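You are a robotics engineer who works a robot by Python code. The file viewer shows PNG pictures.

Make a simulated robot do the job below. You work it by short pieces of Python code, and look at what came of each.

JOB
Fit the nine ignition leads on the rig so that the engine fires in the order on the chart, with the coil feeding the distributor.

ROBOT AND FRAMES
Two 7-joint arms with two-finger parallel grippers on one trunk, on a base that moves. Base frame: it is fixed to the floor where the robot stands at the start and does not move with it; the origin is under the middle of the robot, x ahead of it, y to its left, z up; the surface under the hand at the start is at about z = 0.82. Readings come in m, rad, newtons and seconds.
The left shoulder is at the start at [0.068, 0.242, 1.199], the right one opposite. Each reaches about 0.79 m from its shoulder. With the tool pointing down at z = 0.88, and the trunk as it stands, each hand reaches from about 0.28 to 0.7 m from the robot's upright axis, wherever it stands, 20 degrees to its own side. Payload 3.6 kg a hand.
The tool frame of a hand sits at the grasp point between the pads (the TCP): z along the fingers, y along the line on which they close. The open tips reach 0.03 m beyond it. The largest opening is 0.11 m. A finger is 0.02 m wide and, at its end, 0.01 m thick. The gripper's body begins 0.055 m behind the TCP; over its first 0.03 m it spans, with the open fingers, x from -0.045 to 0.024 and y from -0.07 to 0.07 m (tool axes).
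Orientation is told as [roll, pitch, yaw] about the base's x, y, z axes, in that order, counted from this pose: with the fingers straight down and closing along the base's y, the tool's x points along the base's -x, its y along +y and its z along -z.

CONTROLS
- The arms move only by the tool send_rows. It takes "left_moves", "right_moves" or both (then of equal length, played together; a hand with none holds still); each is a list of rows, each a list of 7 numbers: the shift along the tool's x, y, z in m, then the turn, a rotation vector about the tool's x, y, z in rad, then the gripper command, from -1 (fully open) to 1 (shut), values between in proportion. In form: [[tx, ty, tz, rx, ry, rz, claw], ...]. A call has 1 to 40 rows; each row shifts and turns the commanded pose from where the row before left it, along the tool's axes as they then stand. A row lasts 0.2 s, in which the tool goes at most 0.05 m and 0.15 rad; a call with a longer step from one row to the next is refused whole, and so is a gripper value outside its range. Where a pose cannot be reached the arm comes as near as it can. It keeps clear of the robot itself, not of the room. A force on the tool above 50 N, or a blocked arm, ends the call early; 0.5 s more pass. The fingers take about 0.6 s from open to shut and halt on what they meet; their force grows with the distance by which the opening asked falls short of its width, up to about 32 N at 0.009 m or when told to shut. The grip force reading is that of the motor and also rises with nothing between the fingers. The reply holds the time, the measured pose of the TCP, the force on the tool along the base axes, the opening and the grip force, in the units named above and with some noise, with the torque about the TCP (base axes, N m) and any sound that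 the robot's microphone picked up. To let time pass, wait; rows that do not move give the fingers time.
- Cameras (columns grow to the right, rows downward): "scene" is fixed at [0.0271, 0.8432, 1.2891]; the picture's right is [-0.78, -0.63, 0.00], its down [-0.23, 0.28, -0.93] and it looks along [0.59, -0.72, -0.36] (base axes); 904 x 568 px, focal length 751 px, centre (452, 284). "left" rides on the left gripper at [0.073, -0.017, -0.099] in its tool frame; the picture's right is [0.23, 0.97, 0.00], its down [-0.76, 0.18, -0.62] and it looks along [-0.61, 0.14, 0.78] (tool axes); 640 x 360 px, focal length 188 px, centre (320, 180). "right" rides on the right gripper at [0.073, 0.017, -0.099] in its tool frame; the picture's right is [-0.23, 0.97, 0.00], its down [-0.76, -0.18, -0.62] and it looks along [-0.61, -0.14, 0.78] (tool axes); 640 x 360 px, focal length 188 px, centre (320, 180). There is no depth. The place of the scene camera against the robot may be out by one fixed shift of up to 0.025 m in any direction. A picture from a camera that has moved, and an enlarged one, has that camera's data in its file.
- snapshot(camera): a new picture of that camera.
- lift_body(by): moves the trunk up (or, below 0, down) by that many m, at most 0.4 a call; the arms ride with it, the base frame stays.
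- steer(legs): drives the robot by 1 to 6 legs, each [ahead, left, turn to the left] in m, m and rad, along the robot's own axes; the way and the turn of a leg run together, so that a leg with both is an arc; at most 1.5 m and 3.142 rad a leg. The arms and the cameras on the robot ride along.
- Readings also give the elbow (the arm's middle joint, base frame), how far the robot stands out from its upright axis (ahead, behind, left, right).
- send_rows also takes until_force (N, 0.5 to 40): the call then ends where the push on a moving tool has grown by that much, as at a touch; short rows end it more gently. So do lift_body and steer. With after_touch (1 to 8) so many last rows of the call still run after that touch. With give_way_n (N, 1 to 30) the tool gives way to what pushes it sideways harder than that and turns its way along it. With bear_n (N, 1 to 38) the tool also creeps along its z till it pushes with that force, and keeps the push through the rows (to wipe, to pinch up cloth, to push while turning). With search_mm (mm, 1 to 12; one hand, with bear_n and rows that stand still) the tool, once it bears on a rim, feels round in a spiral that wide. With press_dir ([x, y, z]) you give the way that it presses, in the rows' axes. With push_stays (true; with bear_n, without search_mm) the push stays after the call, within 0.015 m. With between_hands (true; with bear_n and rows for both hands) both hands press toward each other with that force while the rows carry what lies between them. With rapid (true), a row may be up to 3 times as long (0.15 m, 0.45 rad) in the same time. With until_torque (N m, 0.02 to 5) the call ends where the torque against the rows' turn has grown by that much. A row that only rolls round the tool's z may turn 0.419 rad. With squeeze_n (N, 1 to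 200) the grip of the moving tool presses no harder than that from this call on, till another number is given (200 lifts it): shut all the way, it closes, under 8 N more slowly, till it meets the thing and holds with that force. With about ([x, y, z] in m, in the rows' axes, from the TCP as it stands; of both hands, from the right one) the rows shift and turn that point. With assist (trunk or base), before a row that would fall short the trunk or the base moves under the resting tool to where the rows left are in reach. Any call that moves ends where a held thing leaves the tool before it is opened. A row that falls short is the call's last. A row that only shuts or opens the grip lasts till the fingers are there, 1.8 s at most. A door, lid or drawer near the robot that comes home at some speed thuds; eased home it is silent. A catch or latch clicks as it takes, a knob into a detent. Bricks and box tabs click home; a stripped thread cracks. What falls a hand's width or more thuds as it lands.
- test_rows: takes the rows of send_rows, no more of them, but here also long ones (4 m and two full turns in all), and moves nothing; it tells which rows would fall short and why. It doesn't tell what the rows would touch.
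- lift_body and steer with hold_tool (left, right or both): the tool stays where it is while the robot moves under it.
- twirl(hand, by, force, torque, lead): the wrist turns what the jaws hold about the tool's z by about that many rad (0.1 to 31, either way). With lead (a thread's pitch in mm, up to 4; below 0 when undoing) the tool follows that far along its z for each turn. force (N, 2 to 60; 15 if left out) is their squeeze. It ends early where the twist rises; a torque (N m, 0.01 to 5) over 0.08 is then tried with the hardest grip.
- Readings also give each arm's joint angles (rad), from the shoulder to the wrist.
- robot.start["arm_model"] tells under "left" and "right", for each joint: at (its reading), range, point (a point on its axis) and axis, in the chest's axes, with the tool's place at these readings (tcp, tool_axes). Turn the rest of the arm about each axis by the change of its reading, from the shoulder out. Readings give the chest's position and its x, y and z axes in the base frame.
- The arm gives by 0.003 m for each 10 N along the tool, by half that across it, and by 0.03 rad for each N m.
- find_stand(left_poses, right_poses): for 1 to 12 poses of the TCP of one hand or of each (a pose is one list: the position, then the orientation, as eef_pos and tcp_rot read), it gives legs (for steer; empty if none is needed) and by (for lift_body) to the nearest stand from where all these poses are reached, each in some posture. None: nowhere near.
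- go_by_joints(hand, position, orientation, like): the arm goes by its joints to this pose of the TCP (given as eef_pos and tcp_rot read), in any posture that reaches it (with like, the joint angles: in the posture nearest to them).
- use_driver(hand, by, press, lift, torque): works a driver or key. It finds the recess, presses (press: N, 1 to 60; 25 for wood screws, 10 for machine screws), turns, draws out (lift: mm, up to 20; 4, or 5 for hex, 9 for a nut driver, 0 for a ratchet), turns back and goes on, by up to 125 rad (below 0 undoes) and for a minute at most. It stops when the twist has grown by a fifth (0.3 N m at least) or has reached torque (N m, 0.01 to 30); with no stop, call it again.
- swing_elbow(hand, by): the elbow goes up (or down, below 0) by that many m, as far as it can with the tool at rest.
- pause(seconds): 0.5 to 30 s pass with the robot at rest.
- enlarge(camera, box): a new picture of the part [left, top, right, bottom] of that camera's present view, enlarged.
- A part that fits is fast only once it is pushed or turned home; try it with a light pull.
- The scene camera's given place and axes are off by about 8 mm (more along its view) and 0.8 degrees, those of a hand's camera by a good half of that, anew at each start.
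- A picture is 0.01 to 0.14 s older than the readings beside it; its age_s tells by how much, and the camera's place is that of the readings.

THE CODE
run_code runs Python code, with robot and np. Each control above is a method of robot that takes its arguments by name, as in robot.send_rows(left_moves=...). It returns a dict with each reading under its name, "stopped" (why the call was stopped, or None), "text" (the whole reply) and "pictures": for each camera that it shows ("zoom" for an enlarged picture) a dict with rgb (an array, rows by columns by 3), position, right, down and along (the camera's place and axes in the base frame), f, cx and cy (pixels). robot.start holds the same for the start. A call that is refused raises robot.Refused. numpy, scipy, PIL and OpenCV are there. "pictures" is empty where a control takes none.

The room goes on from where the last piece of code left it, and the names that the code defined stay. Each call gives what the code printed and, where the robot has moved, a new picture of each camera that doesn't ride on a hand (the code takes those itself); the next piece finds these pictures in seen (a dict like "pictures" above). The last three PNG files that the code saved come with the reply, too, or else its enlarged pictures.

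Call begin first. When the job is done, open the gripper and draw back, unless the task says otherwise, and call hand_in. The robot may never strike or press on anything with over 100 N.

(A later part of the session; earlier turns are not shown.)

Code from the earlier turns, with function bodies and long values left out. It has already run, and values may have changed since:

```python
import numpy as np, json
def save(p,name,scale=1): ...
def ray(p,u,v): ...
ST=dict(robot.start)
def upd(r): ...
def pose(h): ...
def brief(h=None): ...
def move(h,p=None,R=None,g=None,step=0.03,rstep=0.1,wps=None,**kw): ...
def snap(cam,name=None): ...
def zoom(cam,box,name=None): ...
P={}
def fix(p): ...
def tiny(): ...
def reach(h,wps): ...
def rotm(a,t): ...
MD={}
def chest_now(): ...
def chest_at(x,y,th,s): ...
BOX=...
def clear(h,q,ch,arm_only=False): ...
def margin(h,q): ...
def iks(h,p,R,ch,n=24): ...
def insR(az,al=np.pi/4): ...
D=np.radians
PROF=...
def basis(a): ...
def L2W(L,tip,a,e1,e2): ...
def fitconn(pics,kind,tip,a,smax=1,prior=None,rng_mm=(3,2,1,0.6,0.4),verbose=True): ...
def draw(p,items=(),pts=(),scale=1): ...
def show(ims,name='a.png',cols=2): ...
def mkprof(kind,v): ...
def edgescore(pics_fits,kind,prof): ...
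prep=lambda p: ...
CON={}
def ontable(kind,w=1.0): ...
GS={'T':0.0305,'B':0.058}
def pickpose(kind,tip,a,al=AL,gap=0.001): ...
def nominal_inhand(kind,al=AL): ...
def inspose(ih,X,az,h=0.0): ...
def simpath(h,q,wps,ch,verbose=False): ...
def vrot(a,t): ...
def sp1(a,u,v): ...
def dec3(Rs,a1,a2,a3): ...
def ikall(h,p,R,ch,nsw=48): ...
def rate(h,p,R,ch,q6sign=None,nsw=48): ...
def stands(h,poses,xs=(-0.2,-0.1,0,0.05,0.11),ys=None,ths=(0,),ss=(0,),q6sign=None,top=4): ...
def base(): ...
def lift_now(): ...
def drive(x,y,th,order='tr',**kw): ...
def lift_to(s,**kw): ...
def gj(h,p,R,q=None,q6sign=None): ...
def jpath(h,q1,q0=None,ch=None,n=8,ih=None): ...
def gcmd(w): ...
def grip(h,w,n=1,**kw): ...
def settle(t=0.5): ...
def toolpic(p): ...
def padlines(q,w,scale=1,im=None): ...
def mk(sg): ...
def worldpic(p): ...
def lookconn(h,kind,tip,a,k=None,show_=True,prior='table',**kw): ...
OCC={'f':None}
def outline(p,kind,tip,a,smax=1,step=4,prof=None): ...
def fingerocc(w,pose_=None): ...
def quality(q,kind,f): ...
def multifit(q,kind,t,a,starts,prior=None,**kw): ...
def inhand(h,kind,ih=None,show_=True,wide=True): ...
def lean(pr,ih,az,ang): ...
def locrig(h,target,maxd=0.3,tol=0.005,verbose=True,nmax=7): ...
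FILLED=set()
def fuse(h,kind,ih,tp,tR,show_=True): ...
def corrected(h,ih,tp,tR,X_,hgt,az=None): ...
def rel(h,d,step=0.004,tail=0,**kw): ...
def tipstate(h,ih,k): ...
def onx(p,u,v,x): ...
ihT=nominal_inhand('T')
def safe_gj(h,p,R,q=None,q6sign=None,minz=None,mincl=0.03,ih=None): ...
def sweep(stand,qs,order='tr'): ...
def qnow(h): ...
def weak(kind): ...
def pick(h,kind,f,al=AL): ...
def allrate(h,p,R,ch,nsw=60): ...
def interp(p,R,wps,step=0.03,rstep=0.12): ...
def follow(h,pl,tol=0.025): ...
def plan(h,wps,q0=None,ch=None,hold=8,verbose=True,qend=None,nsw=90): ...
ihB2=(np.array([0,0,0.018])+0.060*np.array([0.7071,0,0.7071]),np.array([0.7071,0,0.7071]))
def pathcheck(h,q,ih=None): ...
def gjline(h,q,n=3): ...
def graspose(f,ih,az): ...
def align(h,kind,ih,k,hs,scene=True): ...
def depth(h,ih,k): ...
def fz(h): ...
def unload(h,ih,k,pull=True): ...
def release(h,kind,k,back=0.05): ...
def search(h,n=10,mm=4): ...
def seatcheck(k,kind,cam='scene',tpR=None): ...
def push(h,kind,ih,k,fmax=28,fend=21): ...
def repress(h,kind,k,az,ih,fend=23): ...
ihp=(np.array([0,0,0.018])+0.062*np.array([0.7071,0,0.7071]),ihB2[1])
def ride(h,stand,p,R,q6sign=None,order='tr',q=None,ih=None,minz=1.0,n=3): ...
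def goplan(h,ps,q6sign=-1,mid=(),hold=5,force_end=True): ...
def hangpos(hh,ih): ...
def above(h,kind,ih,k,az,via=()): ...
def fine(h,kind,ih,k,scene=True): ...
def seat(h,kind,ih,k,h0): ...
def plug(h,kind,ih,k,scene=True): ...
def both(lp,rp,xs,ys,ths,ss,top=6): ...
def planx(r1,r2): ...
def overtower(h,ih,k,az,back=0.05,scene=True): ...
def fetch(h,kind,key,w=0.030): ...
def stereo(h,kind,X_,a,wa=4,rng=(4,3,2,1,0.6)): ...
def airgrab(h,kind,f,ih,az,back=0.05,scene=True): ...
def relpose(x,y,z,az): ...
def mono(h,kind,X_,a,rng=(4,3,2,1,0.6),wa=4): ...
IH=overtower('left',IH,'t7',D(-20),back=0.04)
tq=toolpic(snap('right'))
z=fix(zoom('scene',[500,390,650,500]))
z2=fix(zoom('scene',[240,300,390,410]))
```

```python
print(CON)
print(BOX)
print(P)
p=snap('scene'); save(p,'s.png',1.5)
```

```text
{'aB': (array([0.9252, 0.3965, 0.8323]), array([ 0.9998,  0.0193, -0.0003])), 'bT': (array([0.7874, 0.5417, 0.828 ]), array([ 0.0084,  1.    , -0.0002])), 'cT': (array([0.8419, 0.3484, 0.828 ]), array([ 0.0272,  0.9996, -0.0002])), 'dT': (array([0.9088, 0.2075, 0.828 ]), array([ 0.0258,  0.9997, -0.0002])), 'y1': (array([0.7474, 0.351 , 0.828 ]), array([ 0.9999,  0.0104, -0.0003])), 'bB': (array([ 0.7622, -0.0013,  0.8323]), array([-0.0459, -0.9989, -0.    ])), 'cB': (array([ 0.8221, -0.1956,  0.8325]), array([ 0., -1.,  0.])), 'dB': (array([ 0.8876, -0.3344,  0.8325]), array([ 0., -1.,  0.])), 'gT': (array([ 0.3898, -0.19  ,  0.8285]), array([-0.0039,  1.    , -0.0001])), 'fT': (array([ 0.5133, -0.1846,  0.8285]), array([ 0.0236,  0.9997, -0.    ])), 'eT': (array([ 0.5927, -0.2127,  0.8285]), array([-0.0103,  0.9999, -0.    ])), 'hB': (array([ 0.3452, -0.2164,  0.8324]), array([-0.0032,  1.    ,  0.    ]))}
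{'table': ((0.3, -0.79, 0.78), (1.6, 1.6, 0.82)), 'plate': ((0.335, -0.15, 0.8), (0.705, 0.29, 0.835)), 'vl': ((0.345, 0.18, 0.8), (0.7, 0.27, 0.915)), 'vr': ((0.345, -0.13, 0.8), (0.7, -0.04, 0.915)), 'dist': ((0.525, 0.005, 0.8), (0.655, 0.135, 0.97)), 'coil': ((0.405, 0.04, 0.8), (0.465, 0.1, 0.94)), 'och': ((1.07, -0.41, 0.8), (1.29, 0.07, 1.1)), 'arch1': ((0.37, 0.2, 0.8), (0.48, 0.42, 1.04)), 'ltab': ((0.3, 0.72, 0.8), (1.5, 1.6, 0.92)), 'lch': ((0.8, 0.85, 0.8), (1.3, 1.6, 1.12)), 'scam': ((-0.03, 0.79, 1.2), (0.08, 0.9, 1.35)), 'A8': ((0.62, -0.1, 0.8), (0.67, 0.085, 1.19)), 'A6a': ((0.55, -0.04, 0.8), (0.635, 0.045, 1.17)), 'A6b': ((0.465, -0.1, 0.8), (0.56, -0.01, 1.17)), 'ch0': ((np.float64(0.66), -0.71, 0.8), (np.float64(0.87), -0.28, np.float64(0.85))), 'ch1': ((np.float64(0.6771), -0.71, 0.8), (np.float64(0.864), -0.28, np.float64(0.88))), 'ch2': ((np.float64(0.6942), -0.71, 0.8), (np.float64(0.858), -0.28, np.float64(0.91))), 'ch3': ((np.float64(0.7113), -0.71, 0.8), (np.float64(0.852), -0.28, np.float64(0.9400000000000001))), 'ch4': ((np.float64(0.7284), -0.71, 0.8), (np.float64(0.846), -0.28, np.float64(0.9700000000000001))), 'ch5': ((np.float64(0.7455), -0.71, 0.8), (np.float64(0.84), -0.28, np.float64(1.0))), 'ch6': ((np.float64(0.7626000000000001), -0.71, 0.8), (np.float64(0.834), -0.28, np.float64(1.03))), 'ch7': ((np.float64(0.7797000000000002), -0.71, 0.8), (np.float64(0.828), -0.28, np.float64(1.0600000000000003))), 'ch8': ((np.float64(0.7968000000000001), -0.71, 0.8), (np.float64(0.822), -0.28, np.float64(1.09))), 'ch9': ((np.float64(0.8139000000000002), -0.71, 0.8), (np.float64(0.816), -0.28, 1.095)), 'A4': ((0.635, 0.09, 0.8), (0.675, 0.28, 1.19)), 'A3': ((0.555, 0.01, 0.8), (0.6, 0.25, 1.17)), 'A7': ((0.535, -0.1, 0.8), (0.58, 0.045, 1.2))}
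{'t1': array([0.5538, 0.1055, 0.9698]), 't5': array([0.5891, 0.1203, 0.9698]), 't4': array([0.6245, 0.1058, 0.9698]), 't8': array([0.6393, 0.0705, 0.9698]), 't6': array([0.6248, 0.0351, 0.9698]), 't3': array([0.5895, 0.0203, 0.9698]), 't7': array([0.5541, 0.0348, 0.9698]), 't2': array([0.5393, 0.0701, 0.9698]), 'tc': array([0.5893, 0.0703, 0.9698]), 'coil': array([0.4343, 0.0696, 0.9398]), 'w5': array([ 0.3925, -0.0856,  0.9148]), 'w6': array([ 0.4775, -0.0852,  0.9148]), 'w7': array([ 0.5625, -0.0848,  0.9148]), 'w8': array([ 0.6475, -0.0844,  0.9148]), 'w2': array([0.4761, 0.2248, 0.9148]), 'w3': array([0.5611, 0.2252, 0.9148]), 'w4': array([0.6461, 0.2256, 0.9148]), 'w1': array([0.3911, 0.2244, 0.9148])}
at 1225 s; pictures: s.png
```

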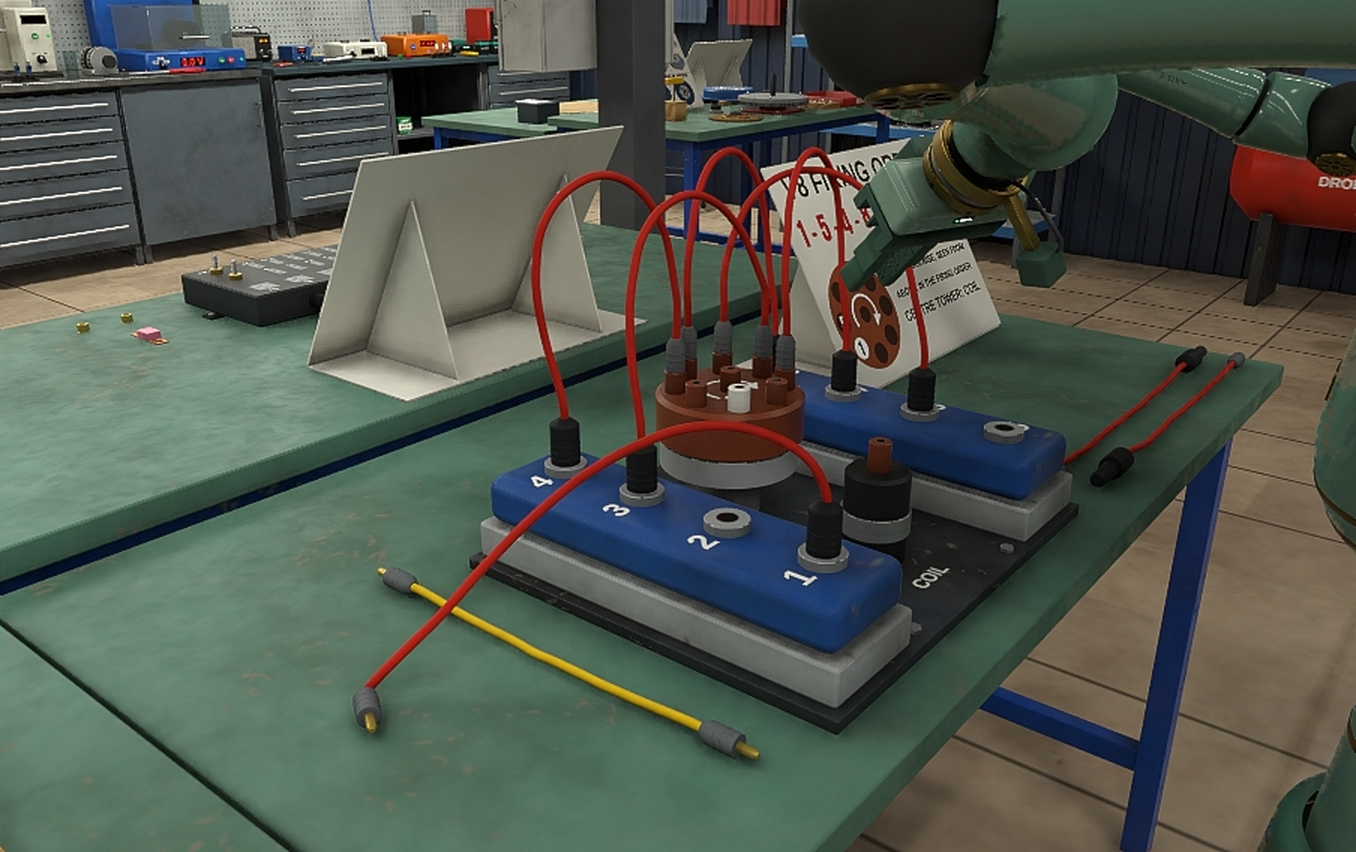

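```python
tiny()
```

```text
at 1225 s; pictures: z.png
```

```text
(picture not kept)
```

```python
print(ihT,ihB2,ihp,FILLED,GS)
tiny()
```

```text
(array([0.0169, 0.    , 0.0463]), array([0.7071, 0.    , 0.7071])) (array([0.0424, 0.    , 0.0604]), array([0.7071, 0.    , 0.7071])) (array([0.0438, 0.    , 0.0618]), array([0.7071, 0.    , 0.7071])) {'w4', 't7', 't3', 'w8', 't4', 'w3', 'w1', 'w7', 't8', 't6', 'w6'} {'T': 0.032, 'B': 0.058}
at 1225 s; pictures: z.png
```

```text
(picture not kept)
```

```python
print(PROF)
tiny()
```

```text
{'T': [[(0, np.float64(0.0022)), (np.float64(0.0029), np.float64(0.00345)), (np.float64(0.0157), np.float64(0.00345))], [(np.float64(0.0157), np.float64(0.0084)), (np.float64(0.0395), np.float64(0.0084)), (np.float64(0.0456), np.float64(0.005000000000000001))]], 'B': [[(0, np.float64(0.0065)), (np.float64(0.003), np.float64(0.0079)), (np.float64(0.04), np.float64(0.0079))], [(np.float64(0.04), np.float64(0.012400000000000001)), (np.float64(0.07390000000000001), np.float64(0.012400000000000001)), (np.float64(0.0798), np.float64(0.0046))]]}
at 1225 s; pictures: z.png
```

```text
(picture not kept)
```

```python
print(MD['left']['lim'],MD['right']['lim'])
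print(qnow('left'),qnow('right'),base(),lift_now())
tiny()
```

```text
[[-1.1519  2.9671]
 [-0.4014  2.5656]
 [-2.5656  2.5656]
 [ 0.0349  2.5133]
 [-2.8623  2.8623]
 [-2.8623  2.8623]
 [-3.002   3.002 ]] [[-1.1519  2.9671]
 [-0.4014  2.5656]
 [-2.5656  2.5656]
 [ 0.0349  2.5133]
 [-2.8623  2.8623]
 [-2.8623  2.8623]
 [-3.002   3.002 ]]
[ 1.609  0.864 -1.847  2.318  0.913 -1.316  1.792] [ 0.922  0.7   -0.595  1.475  2.211 -1.808 -0.431] [-0.0103 -0.0549 -0.009 ] 0.10199999999999998
at 1225 s; pictures: z.png
```

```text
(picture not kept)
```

```python
pp,Rp=pickpose('T',*CON['y1'])
BOX['arch1']=((0.37,0.2,0.8),(0.46,0.34,1.03)); BOX['arch1b']=((0.42,0.34,0.8),(0.50,0.43,0.97)); BOX['arch1c']=((0.46,0.43,0.8),(0.55,0.55,0.89))
for sg in(-1,1):
    print('q6',sg); o=stands('left',[(pp+[0,0,0.05],Rp),(pp,Rp)],xs=(0.0,0.05,0.10),ys=(0.0,0.1,0.2,0.29),ths=(-30,-15,0,15),ss=(0.0,0.1),q6sign=sg,top=4)
print('plugs')
for azl in(-25,-40):
  for azr in(45,70):
    print(azl,azr); both([inspose(ihT,P['tc'],D(azl),-0.015)],[inspose(ihT,P['coil'],D(azr),-0.015),inspose(ihT,P['coil']+[0,-0.03,0.06],D(azr))],xs=(-0.05,0,0.05),ys=(0,0.1,0.2),ths=(-15,0,15),ss=(0.1,),top=3)
tiny()
```

```text
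q6 -1
0.45 (0.1, 0.1, -30, 0.1) (array([ 0.6,  1.4, -1.4,  1.8,  0.3, -0.9, -1. ]), 0.94, 0.06) (array([ 1.1,  1.2, -2.1,  1.7,  0.1, -0.9, -0.6]), 0.47, 0.045)
0.42 (0.1, 0.0, -30, 0.0) (array([-0.2,  2. , -0.8,  2. , -0.2, -0.7, -0.3]), 0.55, 0.058) (array([-0.5,  1.9, -0.6,  1.9, -0.2, -0.8, -0.2]), 0.62, 0.039)
0.4 (0.1, 0.29, -30, 0.1) (array([ 1.3,  0.9, -2. ,  1.8,  0.6, -1.4, -0.7]), 0.54, 0.079) (array([ 1.1,  0.8, -1.9,  1.6,  0.5, -1.3, -0.7]), 0.64, 0.037)
0.39 (0.1, 0.2, -30, 0.1) (array([ 1.2,  1.2, -2. ,  1.8,  0.5, -1.2, -0.8]), 0.59, 0.078) (array([ 1. ,  1.1, -1.8,  1.7,  0.3, -1.1, -0.8]), 0.74, 0.035)
q6 1
0.34 (0.1, 0.0, -30, 0.0) (array([-0.2,  2. , -0.8,  2. ,  2.6,  0.7,  2.5]), 0.25, 0.058) (array([-0.5,  1.9, -0.6,  1.9,  2.5,  0.8,  2.6]), 0.36, 0.039)
0.24 (0.05, 0.0, -30, 0.0) (array([-0.5,  2.1, -0.6,  1.8,  2.5,  0.6,  2.8]), 0.17, 0.043) (array([-0.6,  1.9, -0.4,  1.7,  2.7,  0.6,  2.5]), 0.21, 0.024)
0.22 (0.0, 0.29, -15, 0.0) (array([ 1.9,  0.4, -2.4,  1.4, -2.6,  0.9,  1.7]), 0.15, 0.057) (array([ 1.7,  0.4, -2.4,  1.3, -2.7,  0.9,  1.7]), 0.18, 0.024)
0.2 (0.05, 0.29, 0, 0.0) (array([ 1.7,  0.2, -2.1,  1.3, -2.7,  1. ,  1.4]), 0.2, 0.054) (array([ 1.7,  0. , -2.4,  1.2, -2.6,  0.9,  1.7]), 0.2, 0.02)
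plugs
-25 45
(0.81, (-0.05, 0, 0, 0.1), [(0.81, 0.66, 0.083), (0.92, 0.74, 0.109), (1.0, 0.82, 0.121)])
(0.75, (-0.05, 0.1, -15, 0.1), [(0.75, 0.62, 0.076), (0.92, 0.71, 0.136), (1.02, 0.82, 0.141)])
(0.74, (-0.05, 0.2, -15, 0.1), [(0.74, 0.64, 0.076), (1.04, 0.89, 0.15), (1.05, 0.98, 0.159)])
-25 70
(0.81, (-0.05, 0, 0, 0.1), [(0.81, 0.66, 0.083), (0.88, 0.73, 0.09), (0.99, 0.84, 0.101)])
(0.75, (-0.05, 0.1, -15, 0.1), [(0.75, 0.62, 0.076), (0.86, 0.69, 0.096), (0.99, 0.8, 0.111)])
(0.74, (-0.05, 0.2, -15, 0.1), [(0.74, 0.64, 0.076), (1.0, 0.88, 0.11), (1.01, 0.9, 0.118)])
-40 45
(0.7, (-0.05, 0.1, -15, 0.1), [(0.7, 0.8, 0.069), (0.92, 0.71, 0.136), (1.02, 0.82, 0.141)])
(0.7, (0, 0, 0, 0.1), [(0.7, 0.71, 0.07), (0.8, 0.75, 0.105), (0.8, 0.62, 0.116)])
(0.69, (-0.05, 0.1, 0, 0.1), [(0.69, 0.56, 0.08), (1.02, 0.92, 0.132), (0.89, 0.67, 0.146)])
-40 70
(0.7, (-0.05, 0.1, -15, 0.1), [(0.7, 0.8, 0.069), (0.86, 0.69, 0.096), (0.99, 0.8, 0.111)])
(0.7, (0, 0, 0, 0.1), [(0.7, 0.71, 0.07), (0.87, 0.72, 0.088), (0.95, 0.81, 0.096)])
(0.7, (0, 0.1, 0, 0.1), [(0.7, 0.73, 0.07), (0.98, 0.91, 0.099), (0.85, 0.68, 0.104)])
at 1225 s; pictures: z.png
```

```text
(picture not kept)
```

```python
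rel('left',[-0.04,0.01,0.0],step=0.02)
rel('right',[-0.08,0,0.02],step=0.03)
lift_to(0.27); brief()
chp=chest_at(0.10,0.2,D(-30),0.27)
r=rate('left',pp+[0,0,0.33],Rp,chp,-1); print(r); qpk=r[1]
jpath('left',qpk)
print(sweep((0.10,0.2,-30),{'left':qpk,'right':qnow('right')},'rt'),pathcheck('left',qpk))
print(simpath('left',qpk,[(pp+[0,0,0.16],Rp,chest_at(0.10,0.2,D(-30),0.10)),(pp,Rp,chest_at(0.10,0.2,D(-30),0.10))],chp,verbose=True))
tiny()
```

```text
lift 0.27 None
left t 1229.8 p [0.4021 0.0859 1.2621] rpy [-0.012 -0.804 -0.338] F [0.3, -0.4, -0.2] w 0.0236 gf 0.0 q [1.016, 0.916, -1.269, 2.393, 0.981, -1.56, 1.574] stop None
right t 1229.8 p [ 0.4279 -0.2748  1.2931] rpy [-0.012 -0.791  1.488] F [0.6, 0.4, 1.1] w 0.0398 gf 0.1 q [0.859, 0.953, -0.73, 1.785, 2.281, -1.578, -0.407] stop None
(0.93, array([ 0.1296,  0.9896, -0.3239,  2.0423,  0.7436, -1.5894, -1.5205]), 0.71, 0.167, array([0.413 , 0.5937, 1.2971]))
   [0.4   0.086 1.262] z [ 0.67 -0.25 -0.69] (0.188, 'A6b')
   [0.417 0.106 1.257] z [ 0.7  -0.21 -0.69] (0.175, 'A6b')
   [0.431 0.132 1.249] z [ 0.72 -0.15 -0.68] (0.162, 'A6b')
   [0.443 0.162 1.24 ] z [ 0.73 -0.08 -0.68] (0.164, 'A6b')
   [0.451 0.197 1.228] z [ 0.73 -0.01 -0.69] (0.17, 'A3')
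   [0.455 0.236 1.216] z [ 0.72  0.08 -0.69] (0.155, 'A3')
   [0.454 0.278 1.203] z [ 0.69  0.17 -0.7 ] (0.137, 'A3')
   [0.447 0.322 1.19 ] z [ 0.66  0.26 -0.71] (0.131, 'A3')
   [0.436 0.369 1.179] z [ 0.61  0.35 -0.71] (0.131, 'A3')
{'left': (0.004, 'A4'), 'right': (0.242, 'A6b')} (1.157, (0.13, 'A3'), 0.301)
    [ 0.1   1.04 -0.29  2.11  0.74 -1.59 -1.47] 0.0 0.4 (0.037, 'A4')
    [ 0.09  0.82 -0.51  1.69  0.26 -1.14 -1.51] 0.0 0.4 (-0.011, 'arch1b')
(array([ 0.0858,  0.8238, -0.5051,  1.6869,  0.2599, -1.1363, -1.5093]), 0.0, 0.4, (-0.011, 'arch1b'))
at 1230 s; pictures: scene, z.png
```

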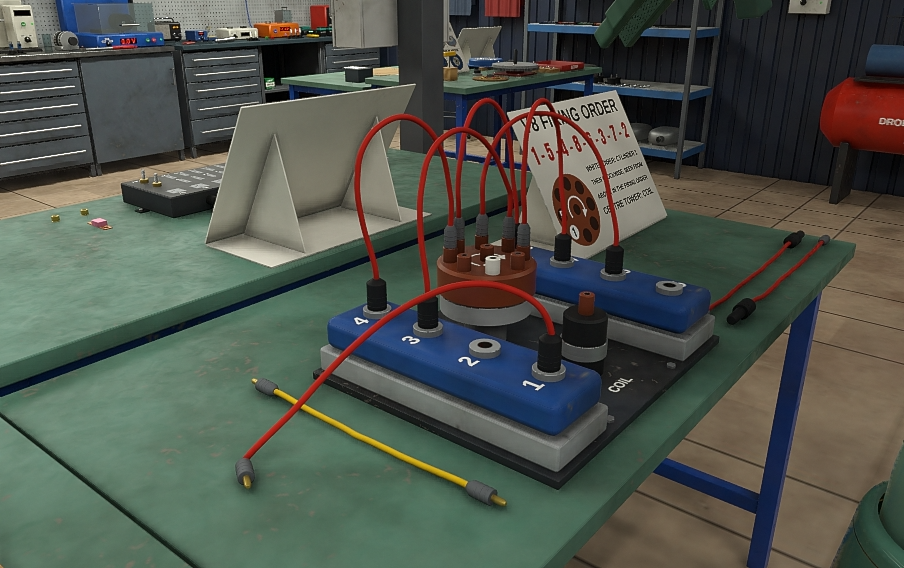

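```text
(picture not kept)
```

```python
ch1=chest_at(0.10,0.2,D(-30),0.10)
qlow=rate('left',pp,Rp,ch1,-1)[1]; print(qlow)
qpk=simpath('left',qlow,[(pp+[0,0,0.25],Rp,ch1),(pp+[0,0,0.42],Rp,chp)],ch1,verbose=True)[0]
print(sweep((0.10,0.2,-30),{'left':qpk,'right':qnow('right')},'rt'),pathcheck('left',qpk))
ok=ride('left',(0.10,0.2,-30),None,None,order='rt',q=qpk)
brief(); tiny()
```

```text
[ 1.164   1.0332 -2.0683  1.6867  0.3607 -1.1351 -0.6474]
    [ 1.59  1.44 -1.76  2.23  1.06 -1.52 -1.15] 0.0 0.28 (0.021, 'arch1b')
    [ 1.5   1.38 -1.72  2.16  1.07 -1.51 -1.17] 0.0 0.28 (0.021, 'arch1b')
{'left': (0.077, 'A7'), 'right': (0.242, 'A6b')} (1.234, (0.175, 'A6b'), 0.301)
sweep {'left': (0.077, 'A7'), 'right': (0.242, 'A6b')} path (1.234, (0.175, 'A6b'), 0.301)
base [ 0.1001  0.1953 -0.537 ] None
left t 1239.3 p [0.701  0.3414 1.2686] rpy [0.001 0.785 3.137] F [0.2, 0.4, -0.1] w 0.0236 gf 0.0 q [1.408, 1.393, -1.625, 2.168, 1.063, -1.515, -1.187] stop None
right t 1239.3 p [ 0.3739 -0.2116  1.2947] rpy [-0.014 -0.788  0.967] F [0.3, 0.6, 0.1] w 0.0398 gf 0.1 q [0.857, 0.951, -0.731, 1.784, 2.278, -1.576, -0.408] stop None
at 1239 s; pictures: scene, z.png
```

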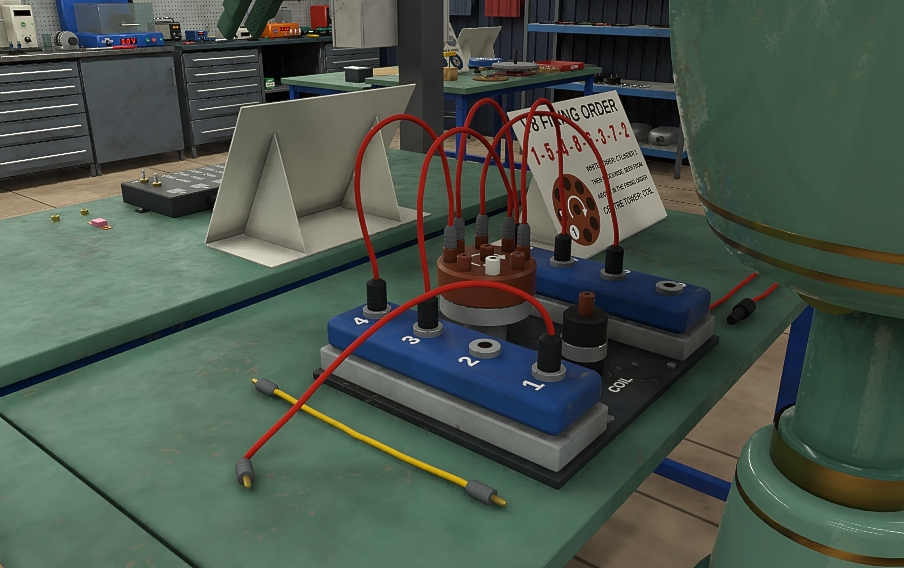

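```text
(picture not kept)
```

```python
move('left',pp+[0,0.03,0.42],Rp)
p1=worldpic(snap('left'))
lift_to(0.10); brief()
p2=worldpic(snap('left'))
print(simpath('left',qnow('left'),[(pp+[0,0.02,0.12],Rp),(pp+[0,0,0.05],Rp),(pp,Rp)],chest_now(),verbose=True))
show([draw(p1,[('T',*CON['y1'])]),draw(p2,[('T',*CON['y1'])])])
```

```text
lift 0.1 None
left t 1242.8 p [0.6999 0.3804 1.1002] rpy [-0.002  0.785 -3.131] F [0.1, 0.1, 0.4] w 0.0236 gf 0.1 q [0.888, 1.569, -1.07, 2.248, 1.025, -1.426, -1.262] stop None
right t 1242.8 p [ 0.3724 -0.2134  1.1243] rpy [-0.015 -0.791  0.966] F [0.2, -0.7, 0.1] w 0.0398 gf 0.0 q [0.894, 1.021, -0.75, 1.871, 2.279, -1.508, -0.414] stop None
    [ 0.7   1.36 -1.23  2.04  0.6  -1.27 -1.1 ] 0.0 0.3 (0.052, 'A4')
    [ 0.63  1.18 -1.27  1.85  0.44 -1.22 -1.04] 0.0 0.3 (0.032, 'arch1b')
    [ 0.58  1.08 -1.3   1.69  0.31 -1.13 -1.  ] 0.0 0.3 (0.008, 'arch1b')
(array([ 0.5823,  1.0846, -1.296 ,  1.6864,  0.3143, -1.1328, -0.9994]), 0.0, 0.3, (0.008, 'arch1b'))
at 1243 s; pictures: scene, a.png
```

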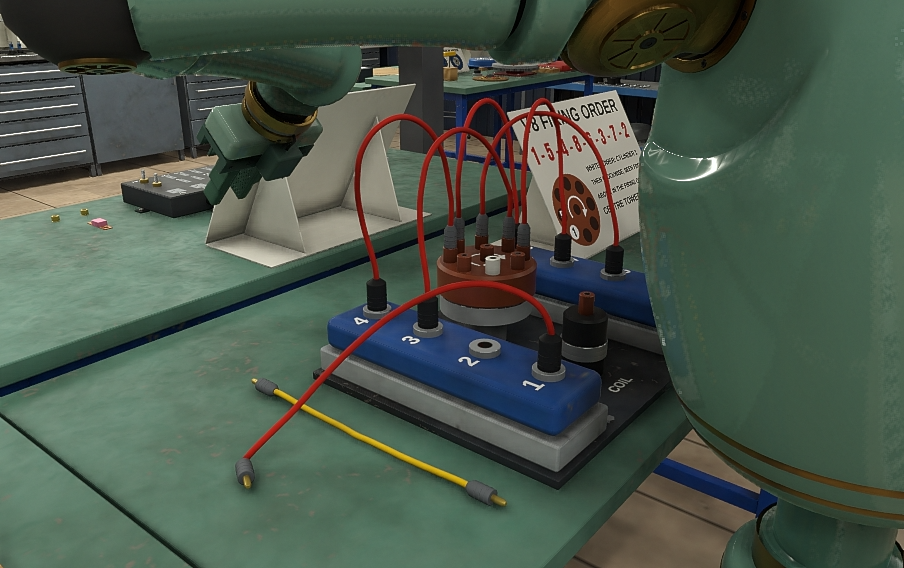

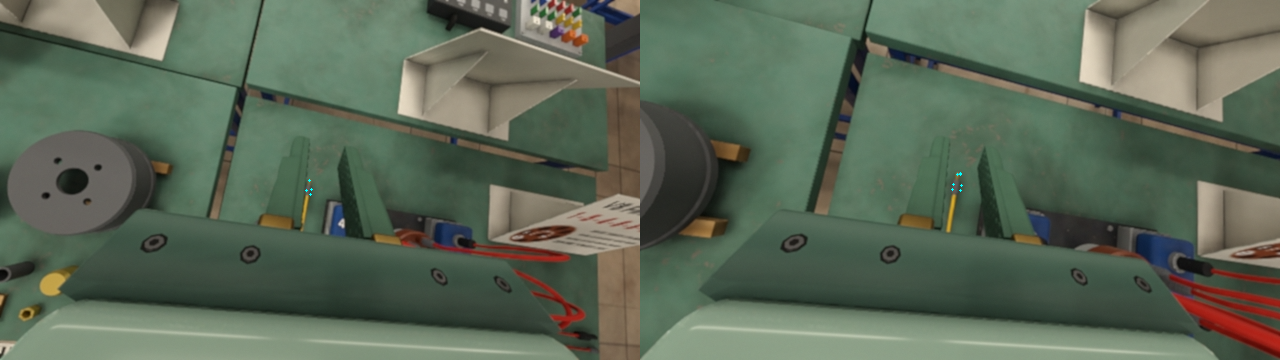

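```python
r=upd(robot.swing_elbow(hand='left',by=0.08)); brief('left')
print(simpath('left',qnow('left'),[(pp+[0,0.02,0.12],Rp),(pp+[0,0,0.05],Rp),(pp,Rp)],chest_now(),verbose=True))
grip('left',0.028)
move('left',wps=[(pp+[0,0.015,0.12],Rp),(pp+[0,0,0.05],Rp)],step=0.015); settle(); brief('left')
OCC['f']=fingerocc(ST['left_width'],pose('left'))
try: f=lookconn('left','T',*CON['y1'],rng_mm=(4,3,2,1,0.6))
finally: OCC['f']=None
print(f, clear('left',qnow('left'),chest_now()))
```

```text
left t 1243.3 p [0.7014 0.3795 1.1016] rpy [-0.002  0.785 -3.133] F [-0.2, 0.8, 0.2] w 0.0236 gf 0.0 q [0.888, 1.569, -1.07, 2.248, 1.023, -1.426, -1.262] stop None
    [ 0.7   1.36 -1.23  2.04  0.6  -1.27 -1.1 ] 0.0 0.3 (0.052, 'A4')
    [ 0.63  1.18 -1.27  1.85  0.44 -1.22 -1.03] 0.0 0.3 (0.032, 'arch1b')
    [ 0.58  1.09 -1.3   1.69  0.31 -1.13 -1.  ] 0.0 0.3 (0.008, 'arch1b')
(array([ 0.582 ,  1.0856, -1.2963,  1.6882,  0.3139, -1.1336, -0.998 ]), 0.0, 0.3, (0.008, 'arch1b'))
left t 1247.6 p [0.7018 0.3485 0.8995] rpy [-0.002  0.785 -3.133] F [-0.5, -1.3, 0.4] w 0.0287 gf 0.0 q [0.552, 1.176, -1.168, 1.857, 0.442, -1.236, -1.072] stop None
T tip [0.7483 0.3508 0.8285] axis [ 1.     0.006 -0.   ] n 123 inl 0.98 med 0.008
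(array([0.7483, 0.3508, 0.8285]), array([ 1.    ,  0.0056, -0.0001])) (-0.001, 'A4')
at 1248 s; pictures: scene, a.png
```

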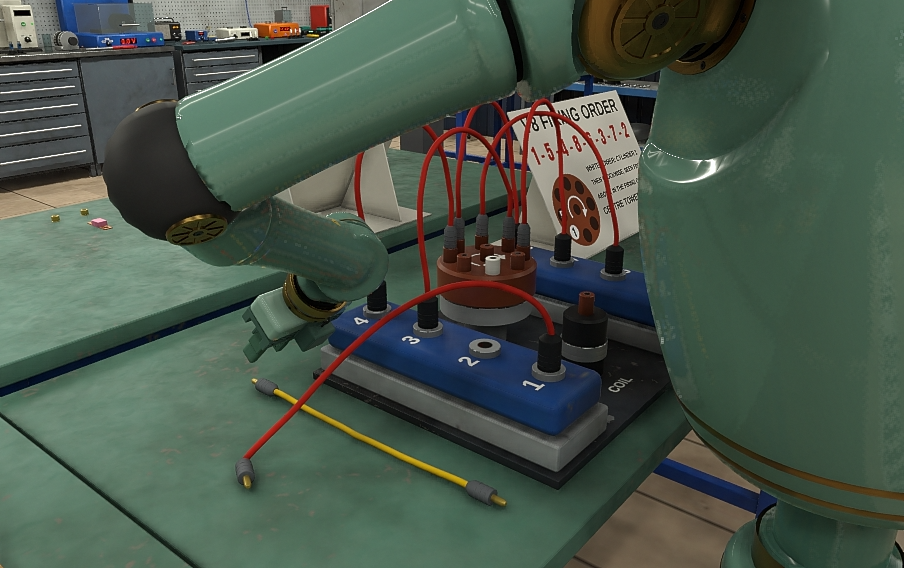

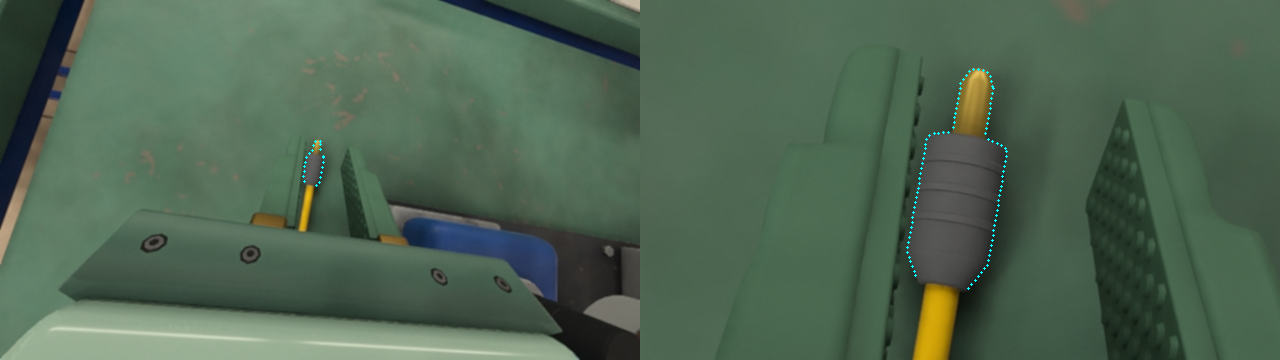

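```python
ihL=pick('left','T',f); print(ihL); brief('left')
```

```text
T tip [0.7482 0.3521 0.8287] axis [ 1.     0.006 -0.006] n 122 inl 0.98 med 0.005
  >> stopped in row 7 (left hand): the force on the tool changed by as much as was asked; the commanded pose now lies on the row's line, as far along as the tool got
corner z 0.8194 F [1.6, -1.3, 2.0]
width 0.0146
T tip [ 0.0171 -0.0005  0.0478] axis [ 0.707 -0.006  0.708] n 66 inl 1.0 med 0.011
  quality 0.94
  in-hand angle 45.0 grasp pt [-0.0055 -0.0003  0.0252]
(array([ 0.0171, -0.0005,  0.0478]), array([ 0.7066, -0.0063,  0.7076]))
left t 1255.9 p [0.703  0.351  0.8637] rpy [ 0.008  0.789 -3.135] F [1.0, 0.2, -1.5] w 0.0146 gf 32.0 q [0.513, 1.114, -1.185, 1.74, 0.33, -1.143, -1.054] stop None
at 1256 s; pictures: scene, a.png
```

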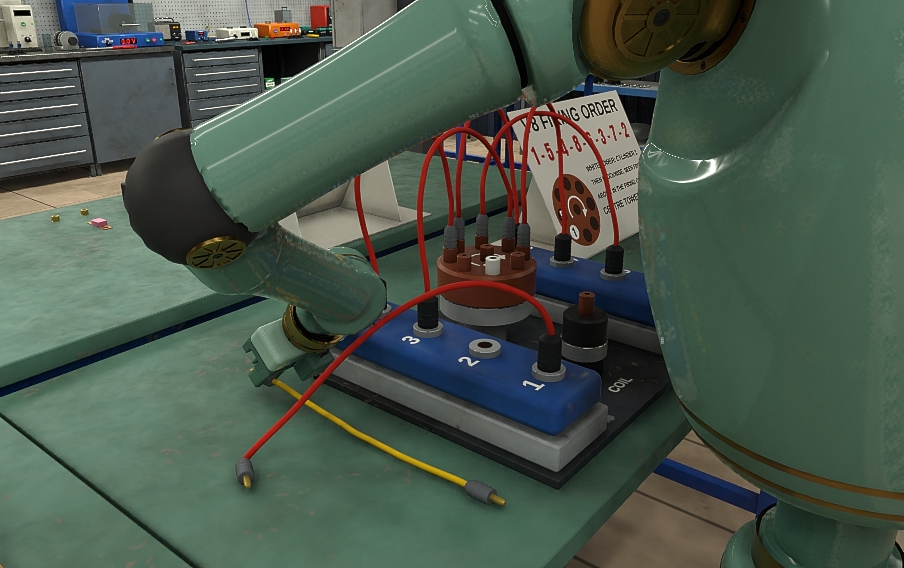

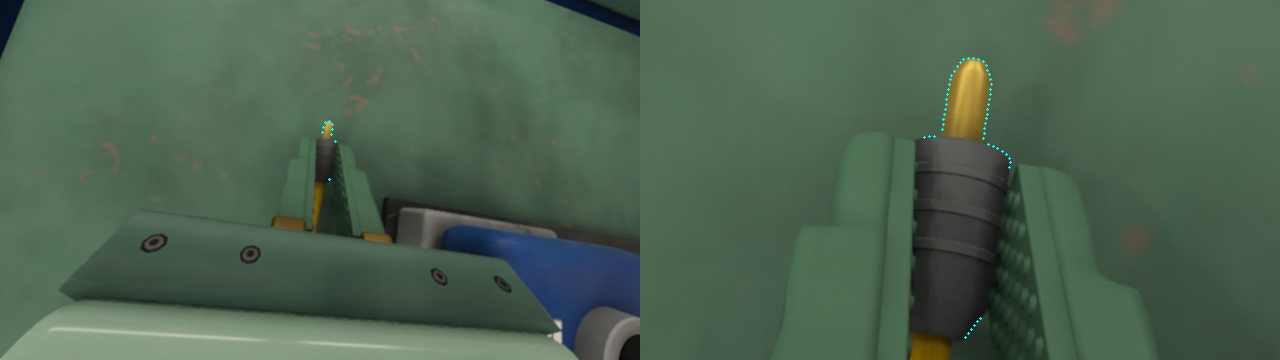

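```python
p0,Rc=pose('left')
move('left',wps=[(p0+[0.04,0.02,0.08],Rc),(p0+[0.05,0.03,0.22],Rc)],step=0.012); settle()
a=draw(snap('scene'))
lift_to(0.30); settle(2); brief()
b=draw(snap('scene')); show([a,b])
```

```text
lift 0.3 None
left t 1266.3 p [0.7532 0.3813 1.2833] rpy [ 0.008  0.79  -3.135] F [-0.3, 0.5, -1.5] w 0.0145 gf 32.4 q [0.644, 1.374, -0.803, 1.955, 1.007, -1.361, -1.497] stop None
right t 1266.3 p [ 0.3723 -0.2141  1.3228] rpy [-0.012 -0.791  0.963] F [0.0, -0.4, -0.5] w 0.0398 gf 0.2 q [0.894, 0.972, -0.789, 1.78, 2.292, -1.538, -0.435] stop None
at 1267 s; pictures: scene, a.png
```

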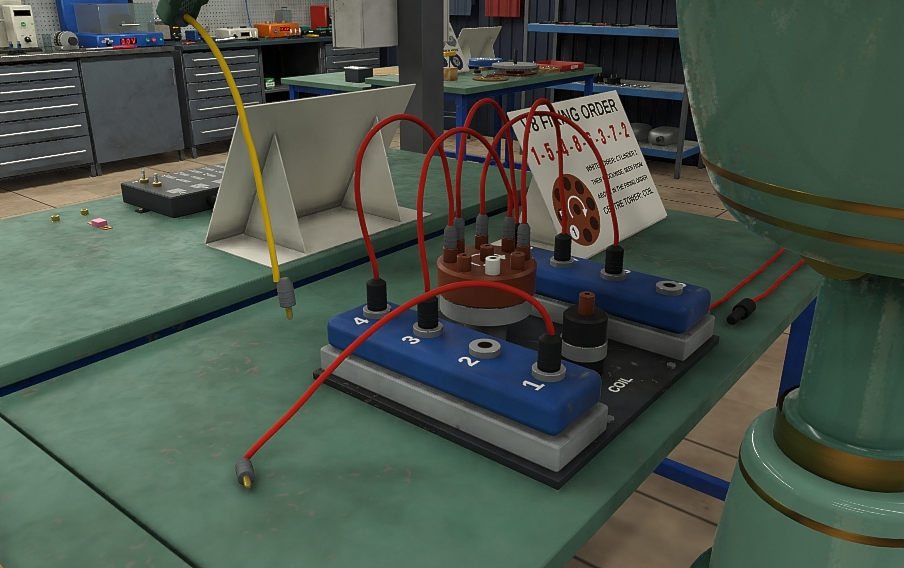

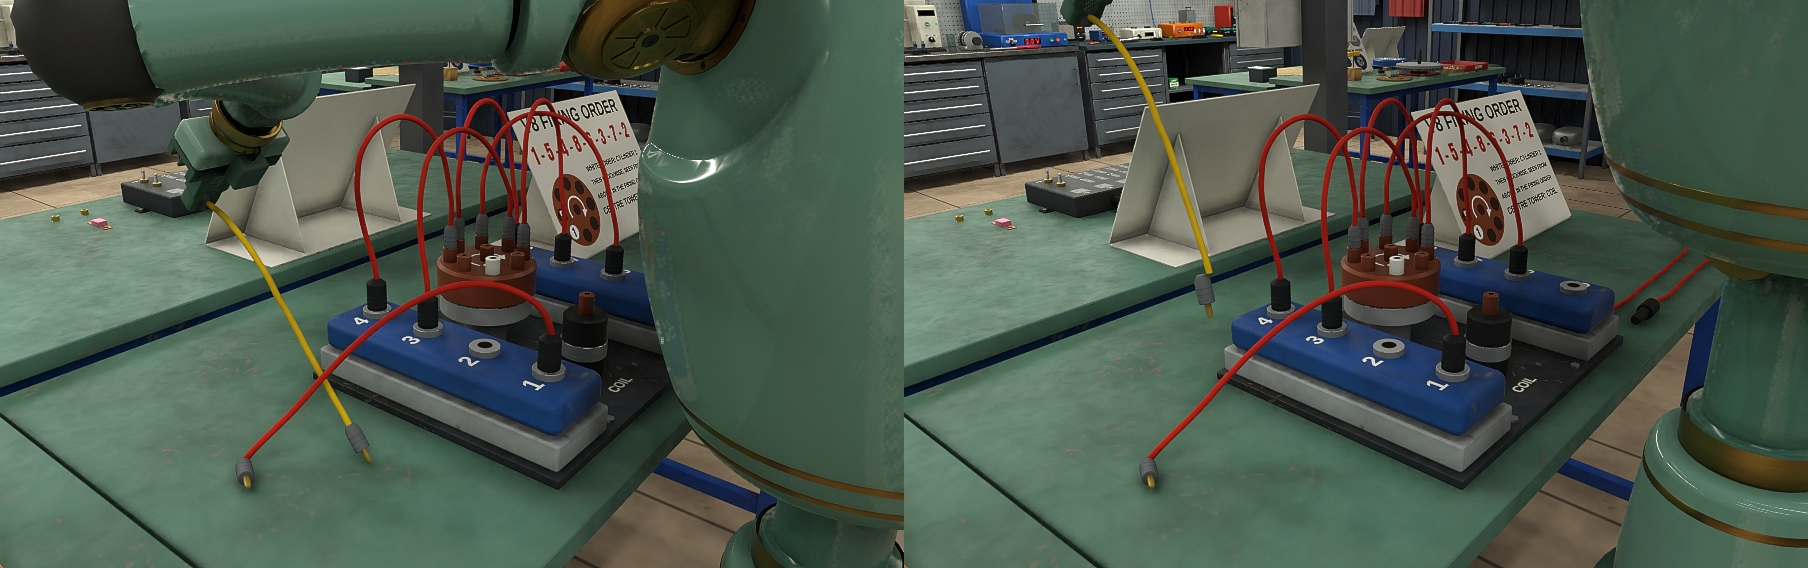

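```python
stY=(-0.05,0.03,0)
chY=chest_at(stY[0],stY[1],0,0.10); chYh=chest_at(stY[0],stY[1],0,0.30)
for azh,azl,ang in[(-30,-110,55),(-15,-100,55),(-40,-120,55),(-30,-110,40)]:
    ps=lean(inspose(ihL,[0.47,0.21,1.36],D(azh)),ihL,D(azl),D(ang)); r=rate('left',*ps,chY,-1); print(azh,azl,ang,ps[0].round(3),ps[1][:,2].round(2),r)
ps=lean(inspose(ihL,[0.47,0.21,1.56],D(-30)),ihL,D(-110),D(55)); r=rate('left',*ps,chYh,-1); qy=r[1]; print(r)
jpath('left',qy,ih=ihL)
print(sweep(stY,{'left':qy,'right':qnow('right')},'tr'),sweep(stY,{'left':qy,'right':qnow('right')},'rt'),pathcheck('left',qy,ihL))
tiny()
```

```text
-30 -110 55 [0.438 0.184 1.39 ] [ 0.83  0.24 -0.5 ] (0.88, array([ 2.2121,  0.5871, -1.5709,  2.0359,  1.8701, -2.1971,  1.1648]), 0.67, 0.33, array([0.2265, 0.4203, 1.4504]))
-15 -100 55 [0.442 0.178 1.388] [ 0.79  0.42 -0.45] (0.76, array([ 2.4096,  0.4276, -1.845 ,  1.9496,  1.9556, -2.1723,  1.4353]), 0.56, 0.358, array([0.2122, 0.3756, 1.501 ]))
-40 -120 55 [0.434 0.19  1.39 ] [ 0.86  0.09 -0.5 ] (0.81, array([ 2.0805,  0.6949, -1.4026,  2.1132,  1.7662, -2.1027,  0.9268]), 0.6, 0.296, array([0.226 , 0.4494, 1.4155]))
-30 -110 40 [0.441 0.192 1.398] [ 0.78  0.1  -0.62] (0.96, array([ 2.117 ,  0.6598, -1.3963,  1.9718,  1.9333, -2.1245,  1.1393]), 0.74, 0.307, array([0.2269, 0.4403, 1.4268]))
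(0.97, array([ 2.1545,  0.5736, -1.6085,  1.9723,  1.7988, -2.1124,  1.0855]), 0.75, 0.417, array([0.2092, 0.4165, 1.6515]))
   [0.753 0.381 1.283] z [ 0.71 -0.   -0.7 ] (0.105, 'A4') tip [0.799 0.381 1.262] [1.   0.01 0.  ]
   [0.749 0.327 1.301] z [ 0.69 -0.08 -0.72] (0.127, 'A4') tip [0.793 0.329 1.277] [ 0.98  0.17 -0.07]
   [0.74  0.271 1.329] z [ 0.66 -0.16 -0.73] (0.128, 'A4') tip [0.783 0.273 1.302] [ 0.94  0.28 -0.17]
   [0.726 0.218 1.365] z [ 0.65 -0.22 -0.73] (0.158, 'A4') tip [0.768 0.22  1.336] [ 0.89  0.36 -0.28]
   [0.707 0.172 1.408] z [ 0.65 -0.26 -0.71] (0.204, 'A4') tip [0.746 0.174 1.377] [ 0.83  0.41 -0.38]
   [0.682 0.134 1.454] z [ 0.67 -0.28 -0.69] (0.253, 'A4') tip [0.721 0.136 1.421] [ 0.77  0.44 -0.46]
   [0.655 0.106 1.5  ] z [ 0.71 -0.28 -0.65] (0.29, 'A7') tip [0.693 0.109 1.468] [ 0.71  0.47 -0.52]
   [0.625 0.088 1.546] z [ 0.77 -0.26 -0.59] (0.328, 'A7') tip [0.665 0.092 1.514] [ 0.67  0.5  -0.55]
   [0.596 0.079 1.59 ] z [ 0.84 -0.22 -0.5 ] (0.358, 'A7') tip [0.636 0.085 1.561] [ 0.64  0.52 -0.57]
{'left': (0.357, 'A7'), 'right': (0.217, 'A7')} {'left': (0.315, 'scam'), 'right': (0.119, 'A7')} (1.262, (0.105, 'A4'), 0.34)
at 1267 s; pictures: z.png
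```

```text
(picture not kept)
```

```python
p0,Rc=pose('left')
wps=[(np.array([0.74,0.39,1.45]),Rc),(np.array([0.68,0.36,1.60]),Rc@rotm([0,1,0],0.2))]
print((Rc@rotm([0,1,0],0.2))[:,2])
print(simpath('left',qnow('left'),wps,chest_now(),verbose=True))
if reach('left',wps):
    move('left',wps=wps,step=0.02); settle(); brief('left')
    ps=lean(inspose(ihL,[0.47,0.21,1.58],D(-30)),ihL,D(-110),D(50)); r=rate('left',*ps,chYh,-1); qy=r[1]
    jpath('left',qy,ih=ihL)
tiny()
```

```text
[ 0.836  -0.0023 -0.5487]
    [ 0.97  1.41 -0.62  2.01  1.53 -1.83 -1.57] 0.0 0.49 (0.221, 'A4')
    [ 1.5   1.23 -0.69  2.11  1.91 -2.48 -1.19] 0.0001 0.38 (0.221, 'A4')
(array([ 1.4971,  1.234 , -0.6941,  2.1133,  1.9089, -2.4821, -1.1893]), 0.0001, 0.38, (0.221, 'A4'))
left t 1276.8 p [0.6796 0.3597 1.5963] rpy [ 0.008  0.985 -3.134] F [0.7, 0.7, 0.4] w 0.0145 gf 31.9 q [1.475, 1.227, -0.668, 2.121, 1.929, -2.512, -1.166] stop None
   [0.678 0.36  1.598] z [ 0.83 -0.   -0.55] (0.376, 'scam') tip [0.727 0.36  1.586] [0.98 0.01 0.2 ]
   [0.677 0.316 1.597] z [ 0.82 -0.08 -0.57] (0.365, 'A4') tip [0.726 0.317 1.583] [0.98 0.13 0.15]
   [0.671 0.273 1.598] z [ 0.8  -0.14 -0.58] (0.359, 'A4') tip [0.719 0.275 1.581] [0.97 0.23 0.06]
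   [0.662 0.233 1.6  ] z [ 0.78 -0.19 -0.59] (0.357, 'A4') tip [0.709 0.235 1.58 ] [ 0.95  0.32 -0.05]
   [0.65  0.194 1.603] z [ 0.77 -0.23 -0.59] (0.361, 'A4') tip [0.696 0.197 1.58 ] [ 0.9   0.4  -0.17]
   [0.636 0.16  1.606] z [ 0.77 -0.25 -0.59] (0.37, 'A4') tip [0.68  0.163 1.58 ] [ 0.84  0.45 -0.3 ]
   [0.622 0.129 1.608] z [ 0.77 -0.26 -0.58] (0.384, 'A4') tip [0.664 0.133 1.58 ] [ 0.76  0.49 -0.42]
   [0.609 0.103 1.611] z [ 0.78 -0.26 -0.57] (0.391, 'A3') tip [0.649 0.107 1.58 ] [ 0.68  0.5  -0.54]
   [0.598 0.081 1.613] z [ 0.8  -0.25 -0.54] (0.385, 'A7') tip [0.636 0.085 1.581] [ 0.59  0.48 -0.64]
at 1277 s; pictures: scene, z.png
```

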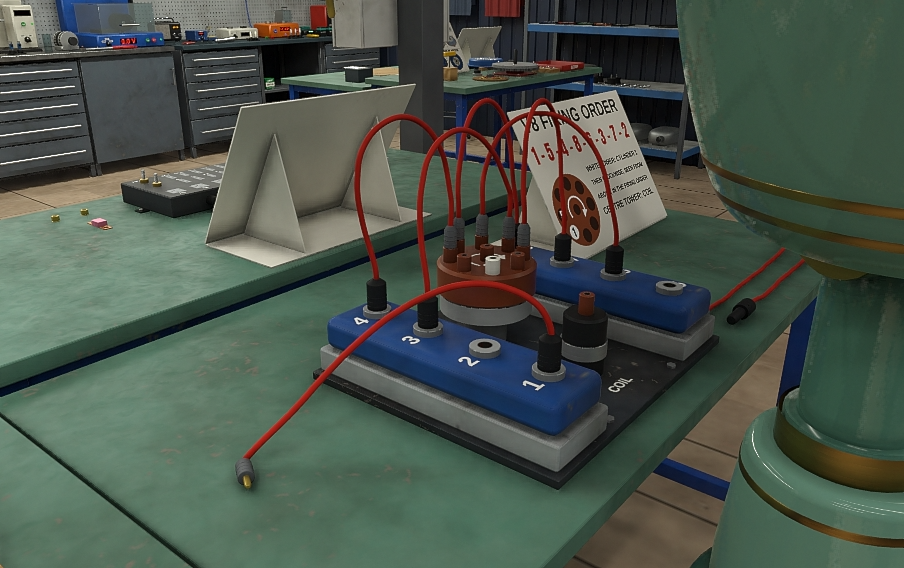

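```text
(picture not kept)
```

```python
ok=ride('left',stY,None,None,order='tr',q=qy,ih=ihL,n=4)
if ok:
    lift_to(0.10); settle(8); brief()
    print(hangpos('left',ihL))
    show([draw(snap('right')),draw(snap('left'))])
```

```text
sweep {'left': (0.384, 'A7'), 'right': (0.217, 'A7')} path (1.58, (0.357, 'A4'), 0.359)
base [-0.0494  0.0303 -0.002 ] None
lift 0.1 None
left t 1303.5 p [0.4372 0.1901 1.4151] rpy [ 0.947 -0.364 -1.078] F [-0.5, -0.8, -0.9] w 0.0145 gf 31.7 q [2.395, 0.6, -1.709, 1.974, 1.902, -1.957, 1.051] stop None
right t 1303.5 p [ 0.3939 -0.1793  1.1221] rpy [-0.013 -0.789  1.504] F [-0.9, -0.4, 0.1] w 0.0398 gf 0.0 q [0.892, 1.023, -0.759, 1.869, 2.276, -1.499, -0.422] stop None
[0.4683 0.2135 1.3826]
at 1305 s; pictures: scene, a.png
```

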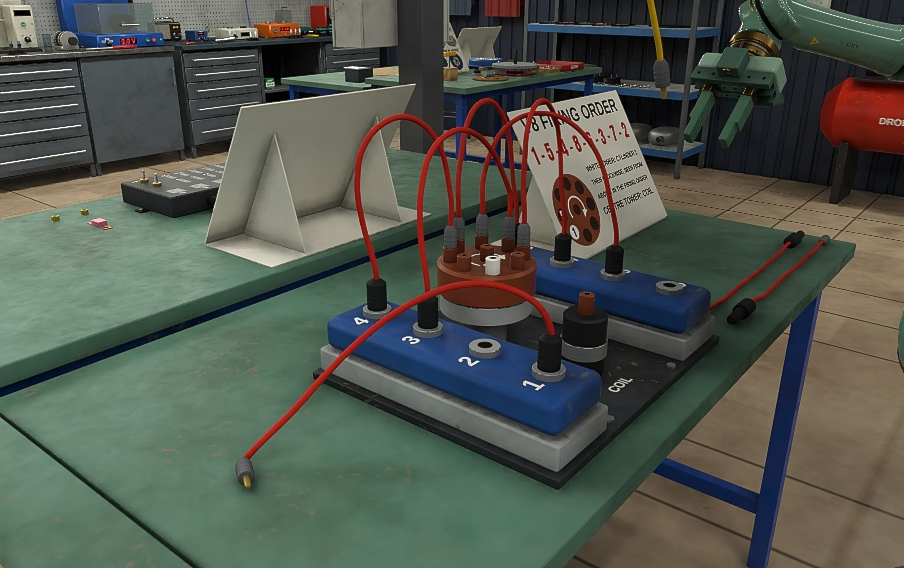

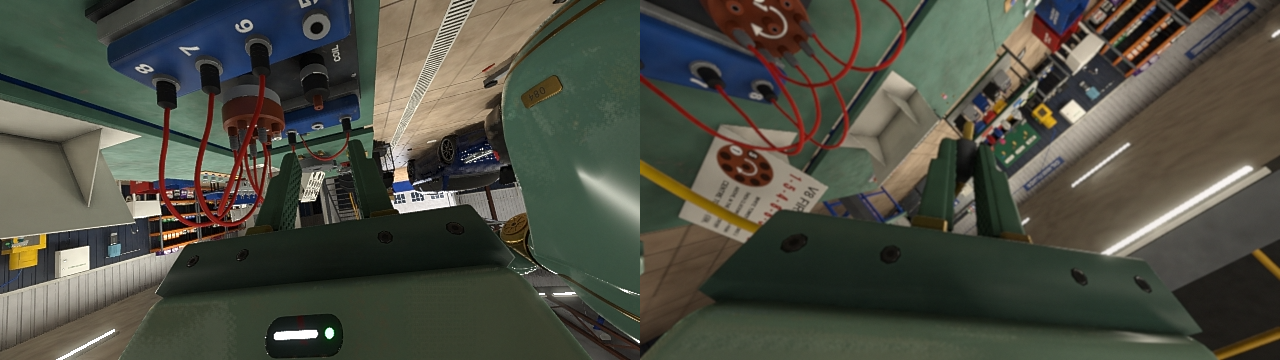

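```python
rel('left',[0,0.0,-0.09],step=0.006)
grip('right',0.056)
move('right',np.array([0.37,-0.11,1.15]),insR(D(70)),step=0.02)
settle(20)
ps_=fix(snap('scene')); pr_=worldpic(snap('right'))
show([draw(ps_),draw(pr_,scale=1.5)])
```

```text
at 1337 s; pictures: scene, a.png
```

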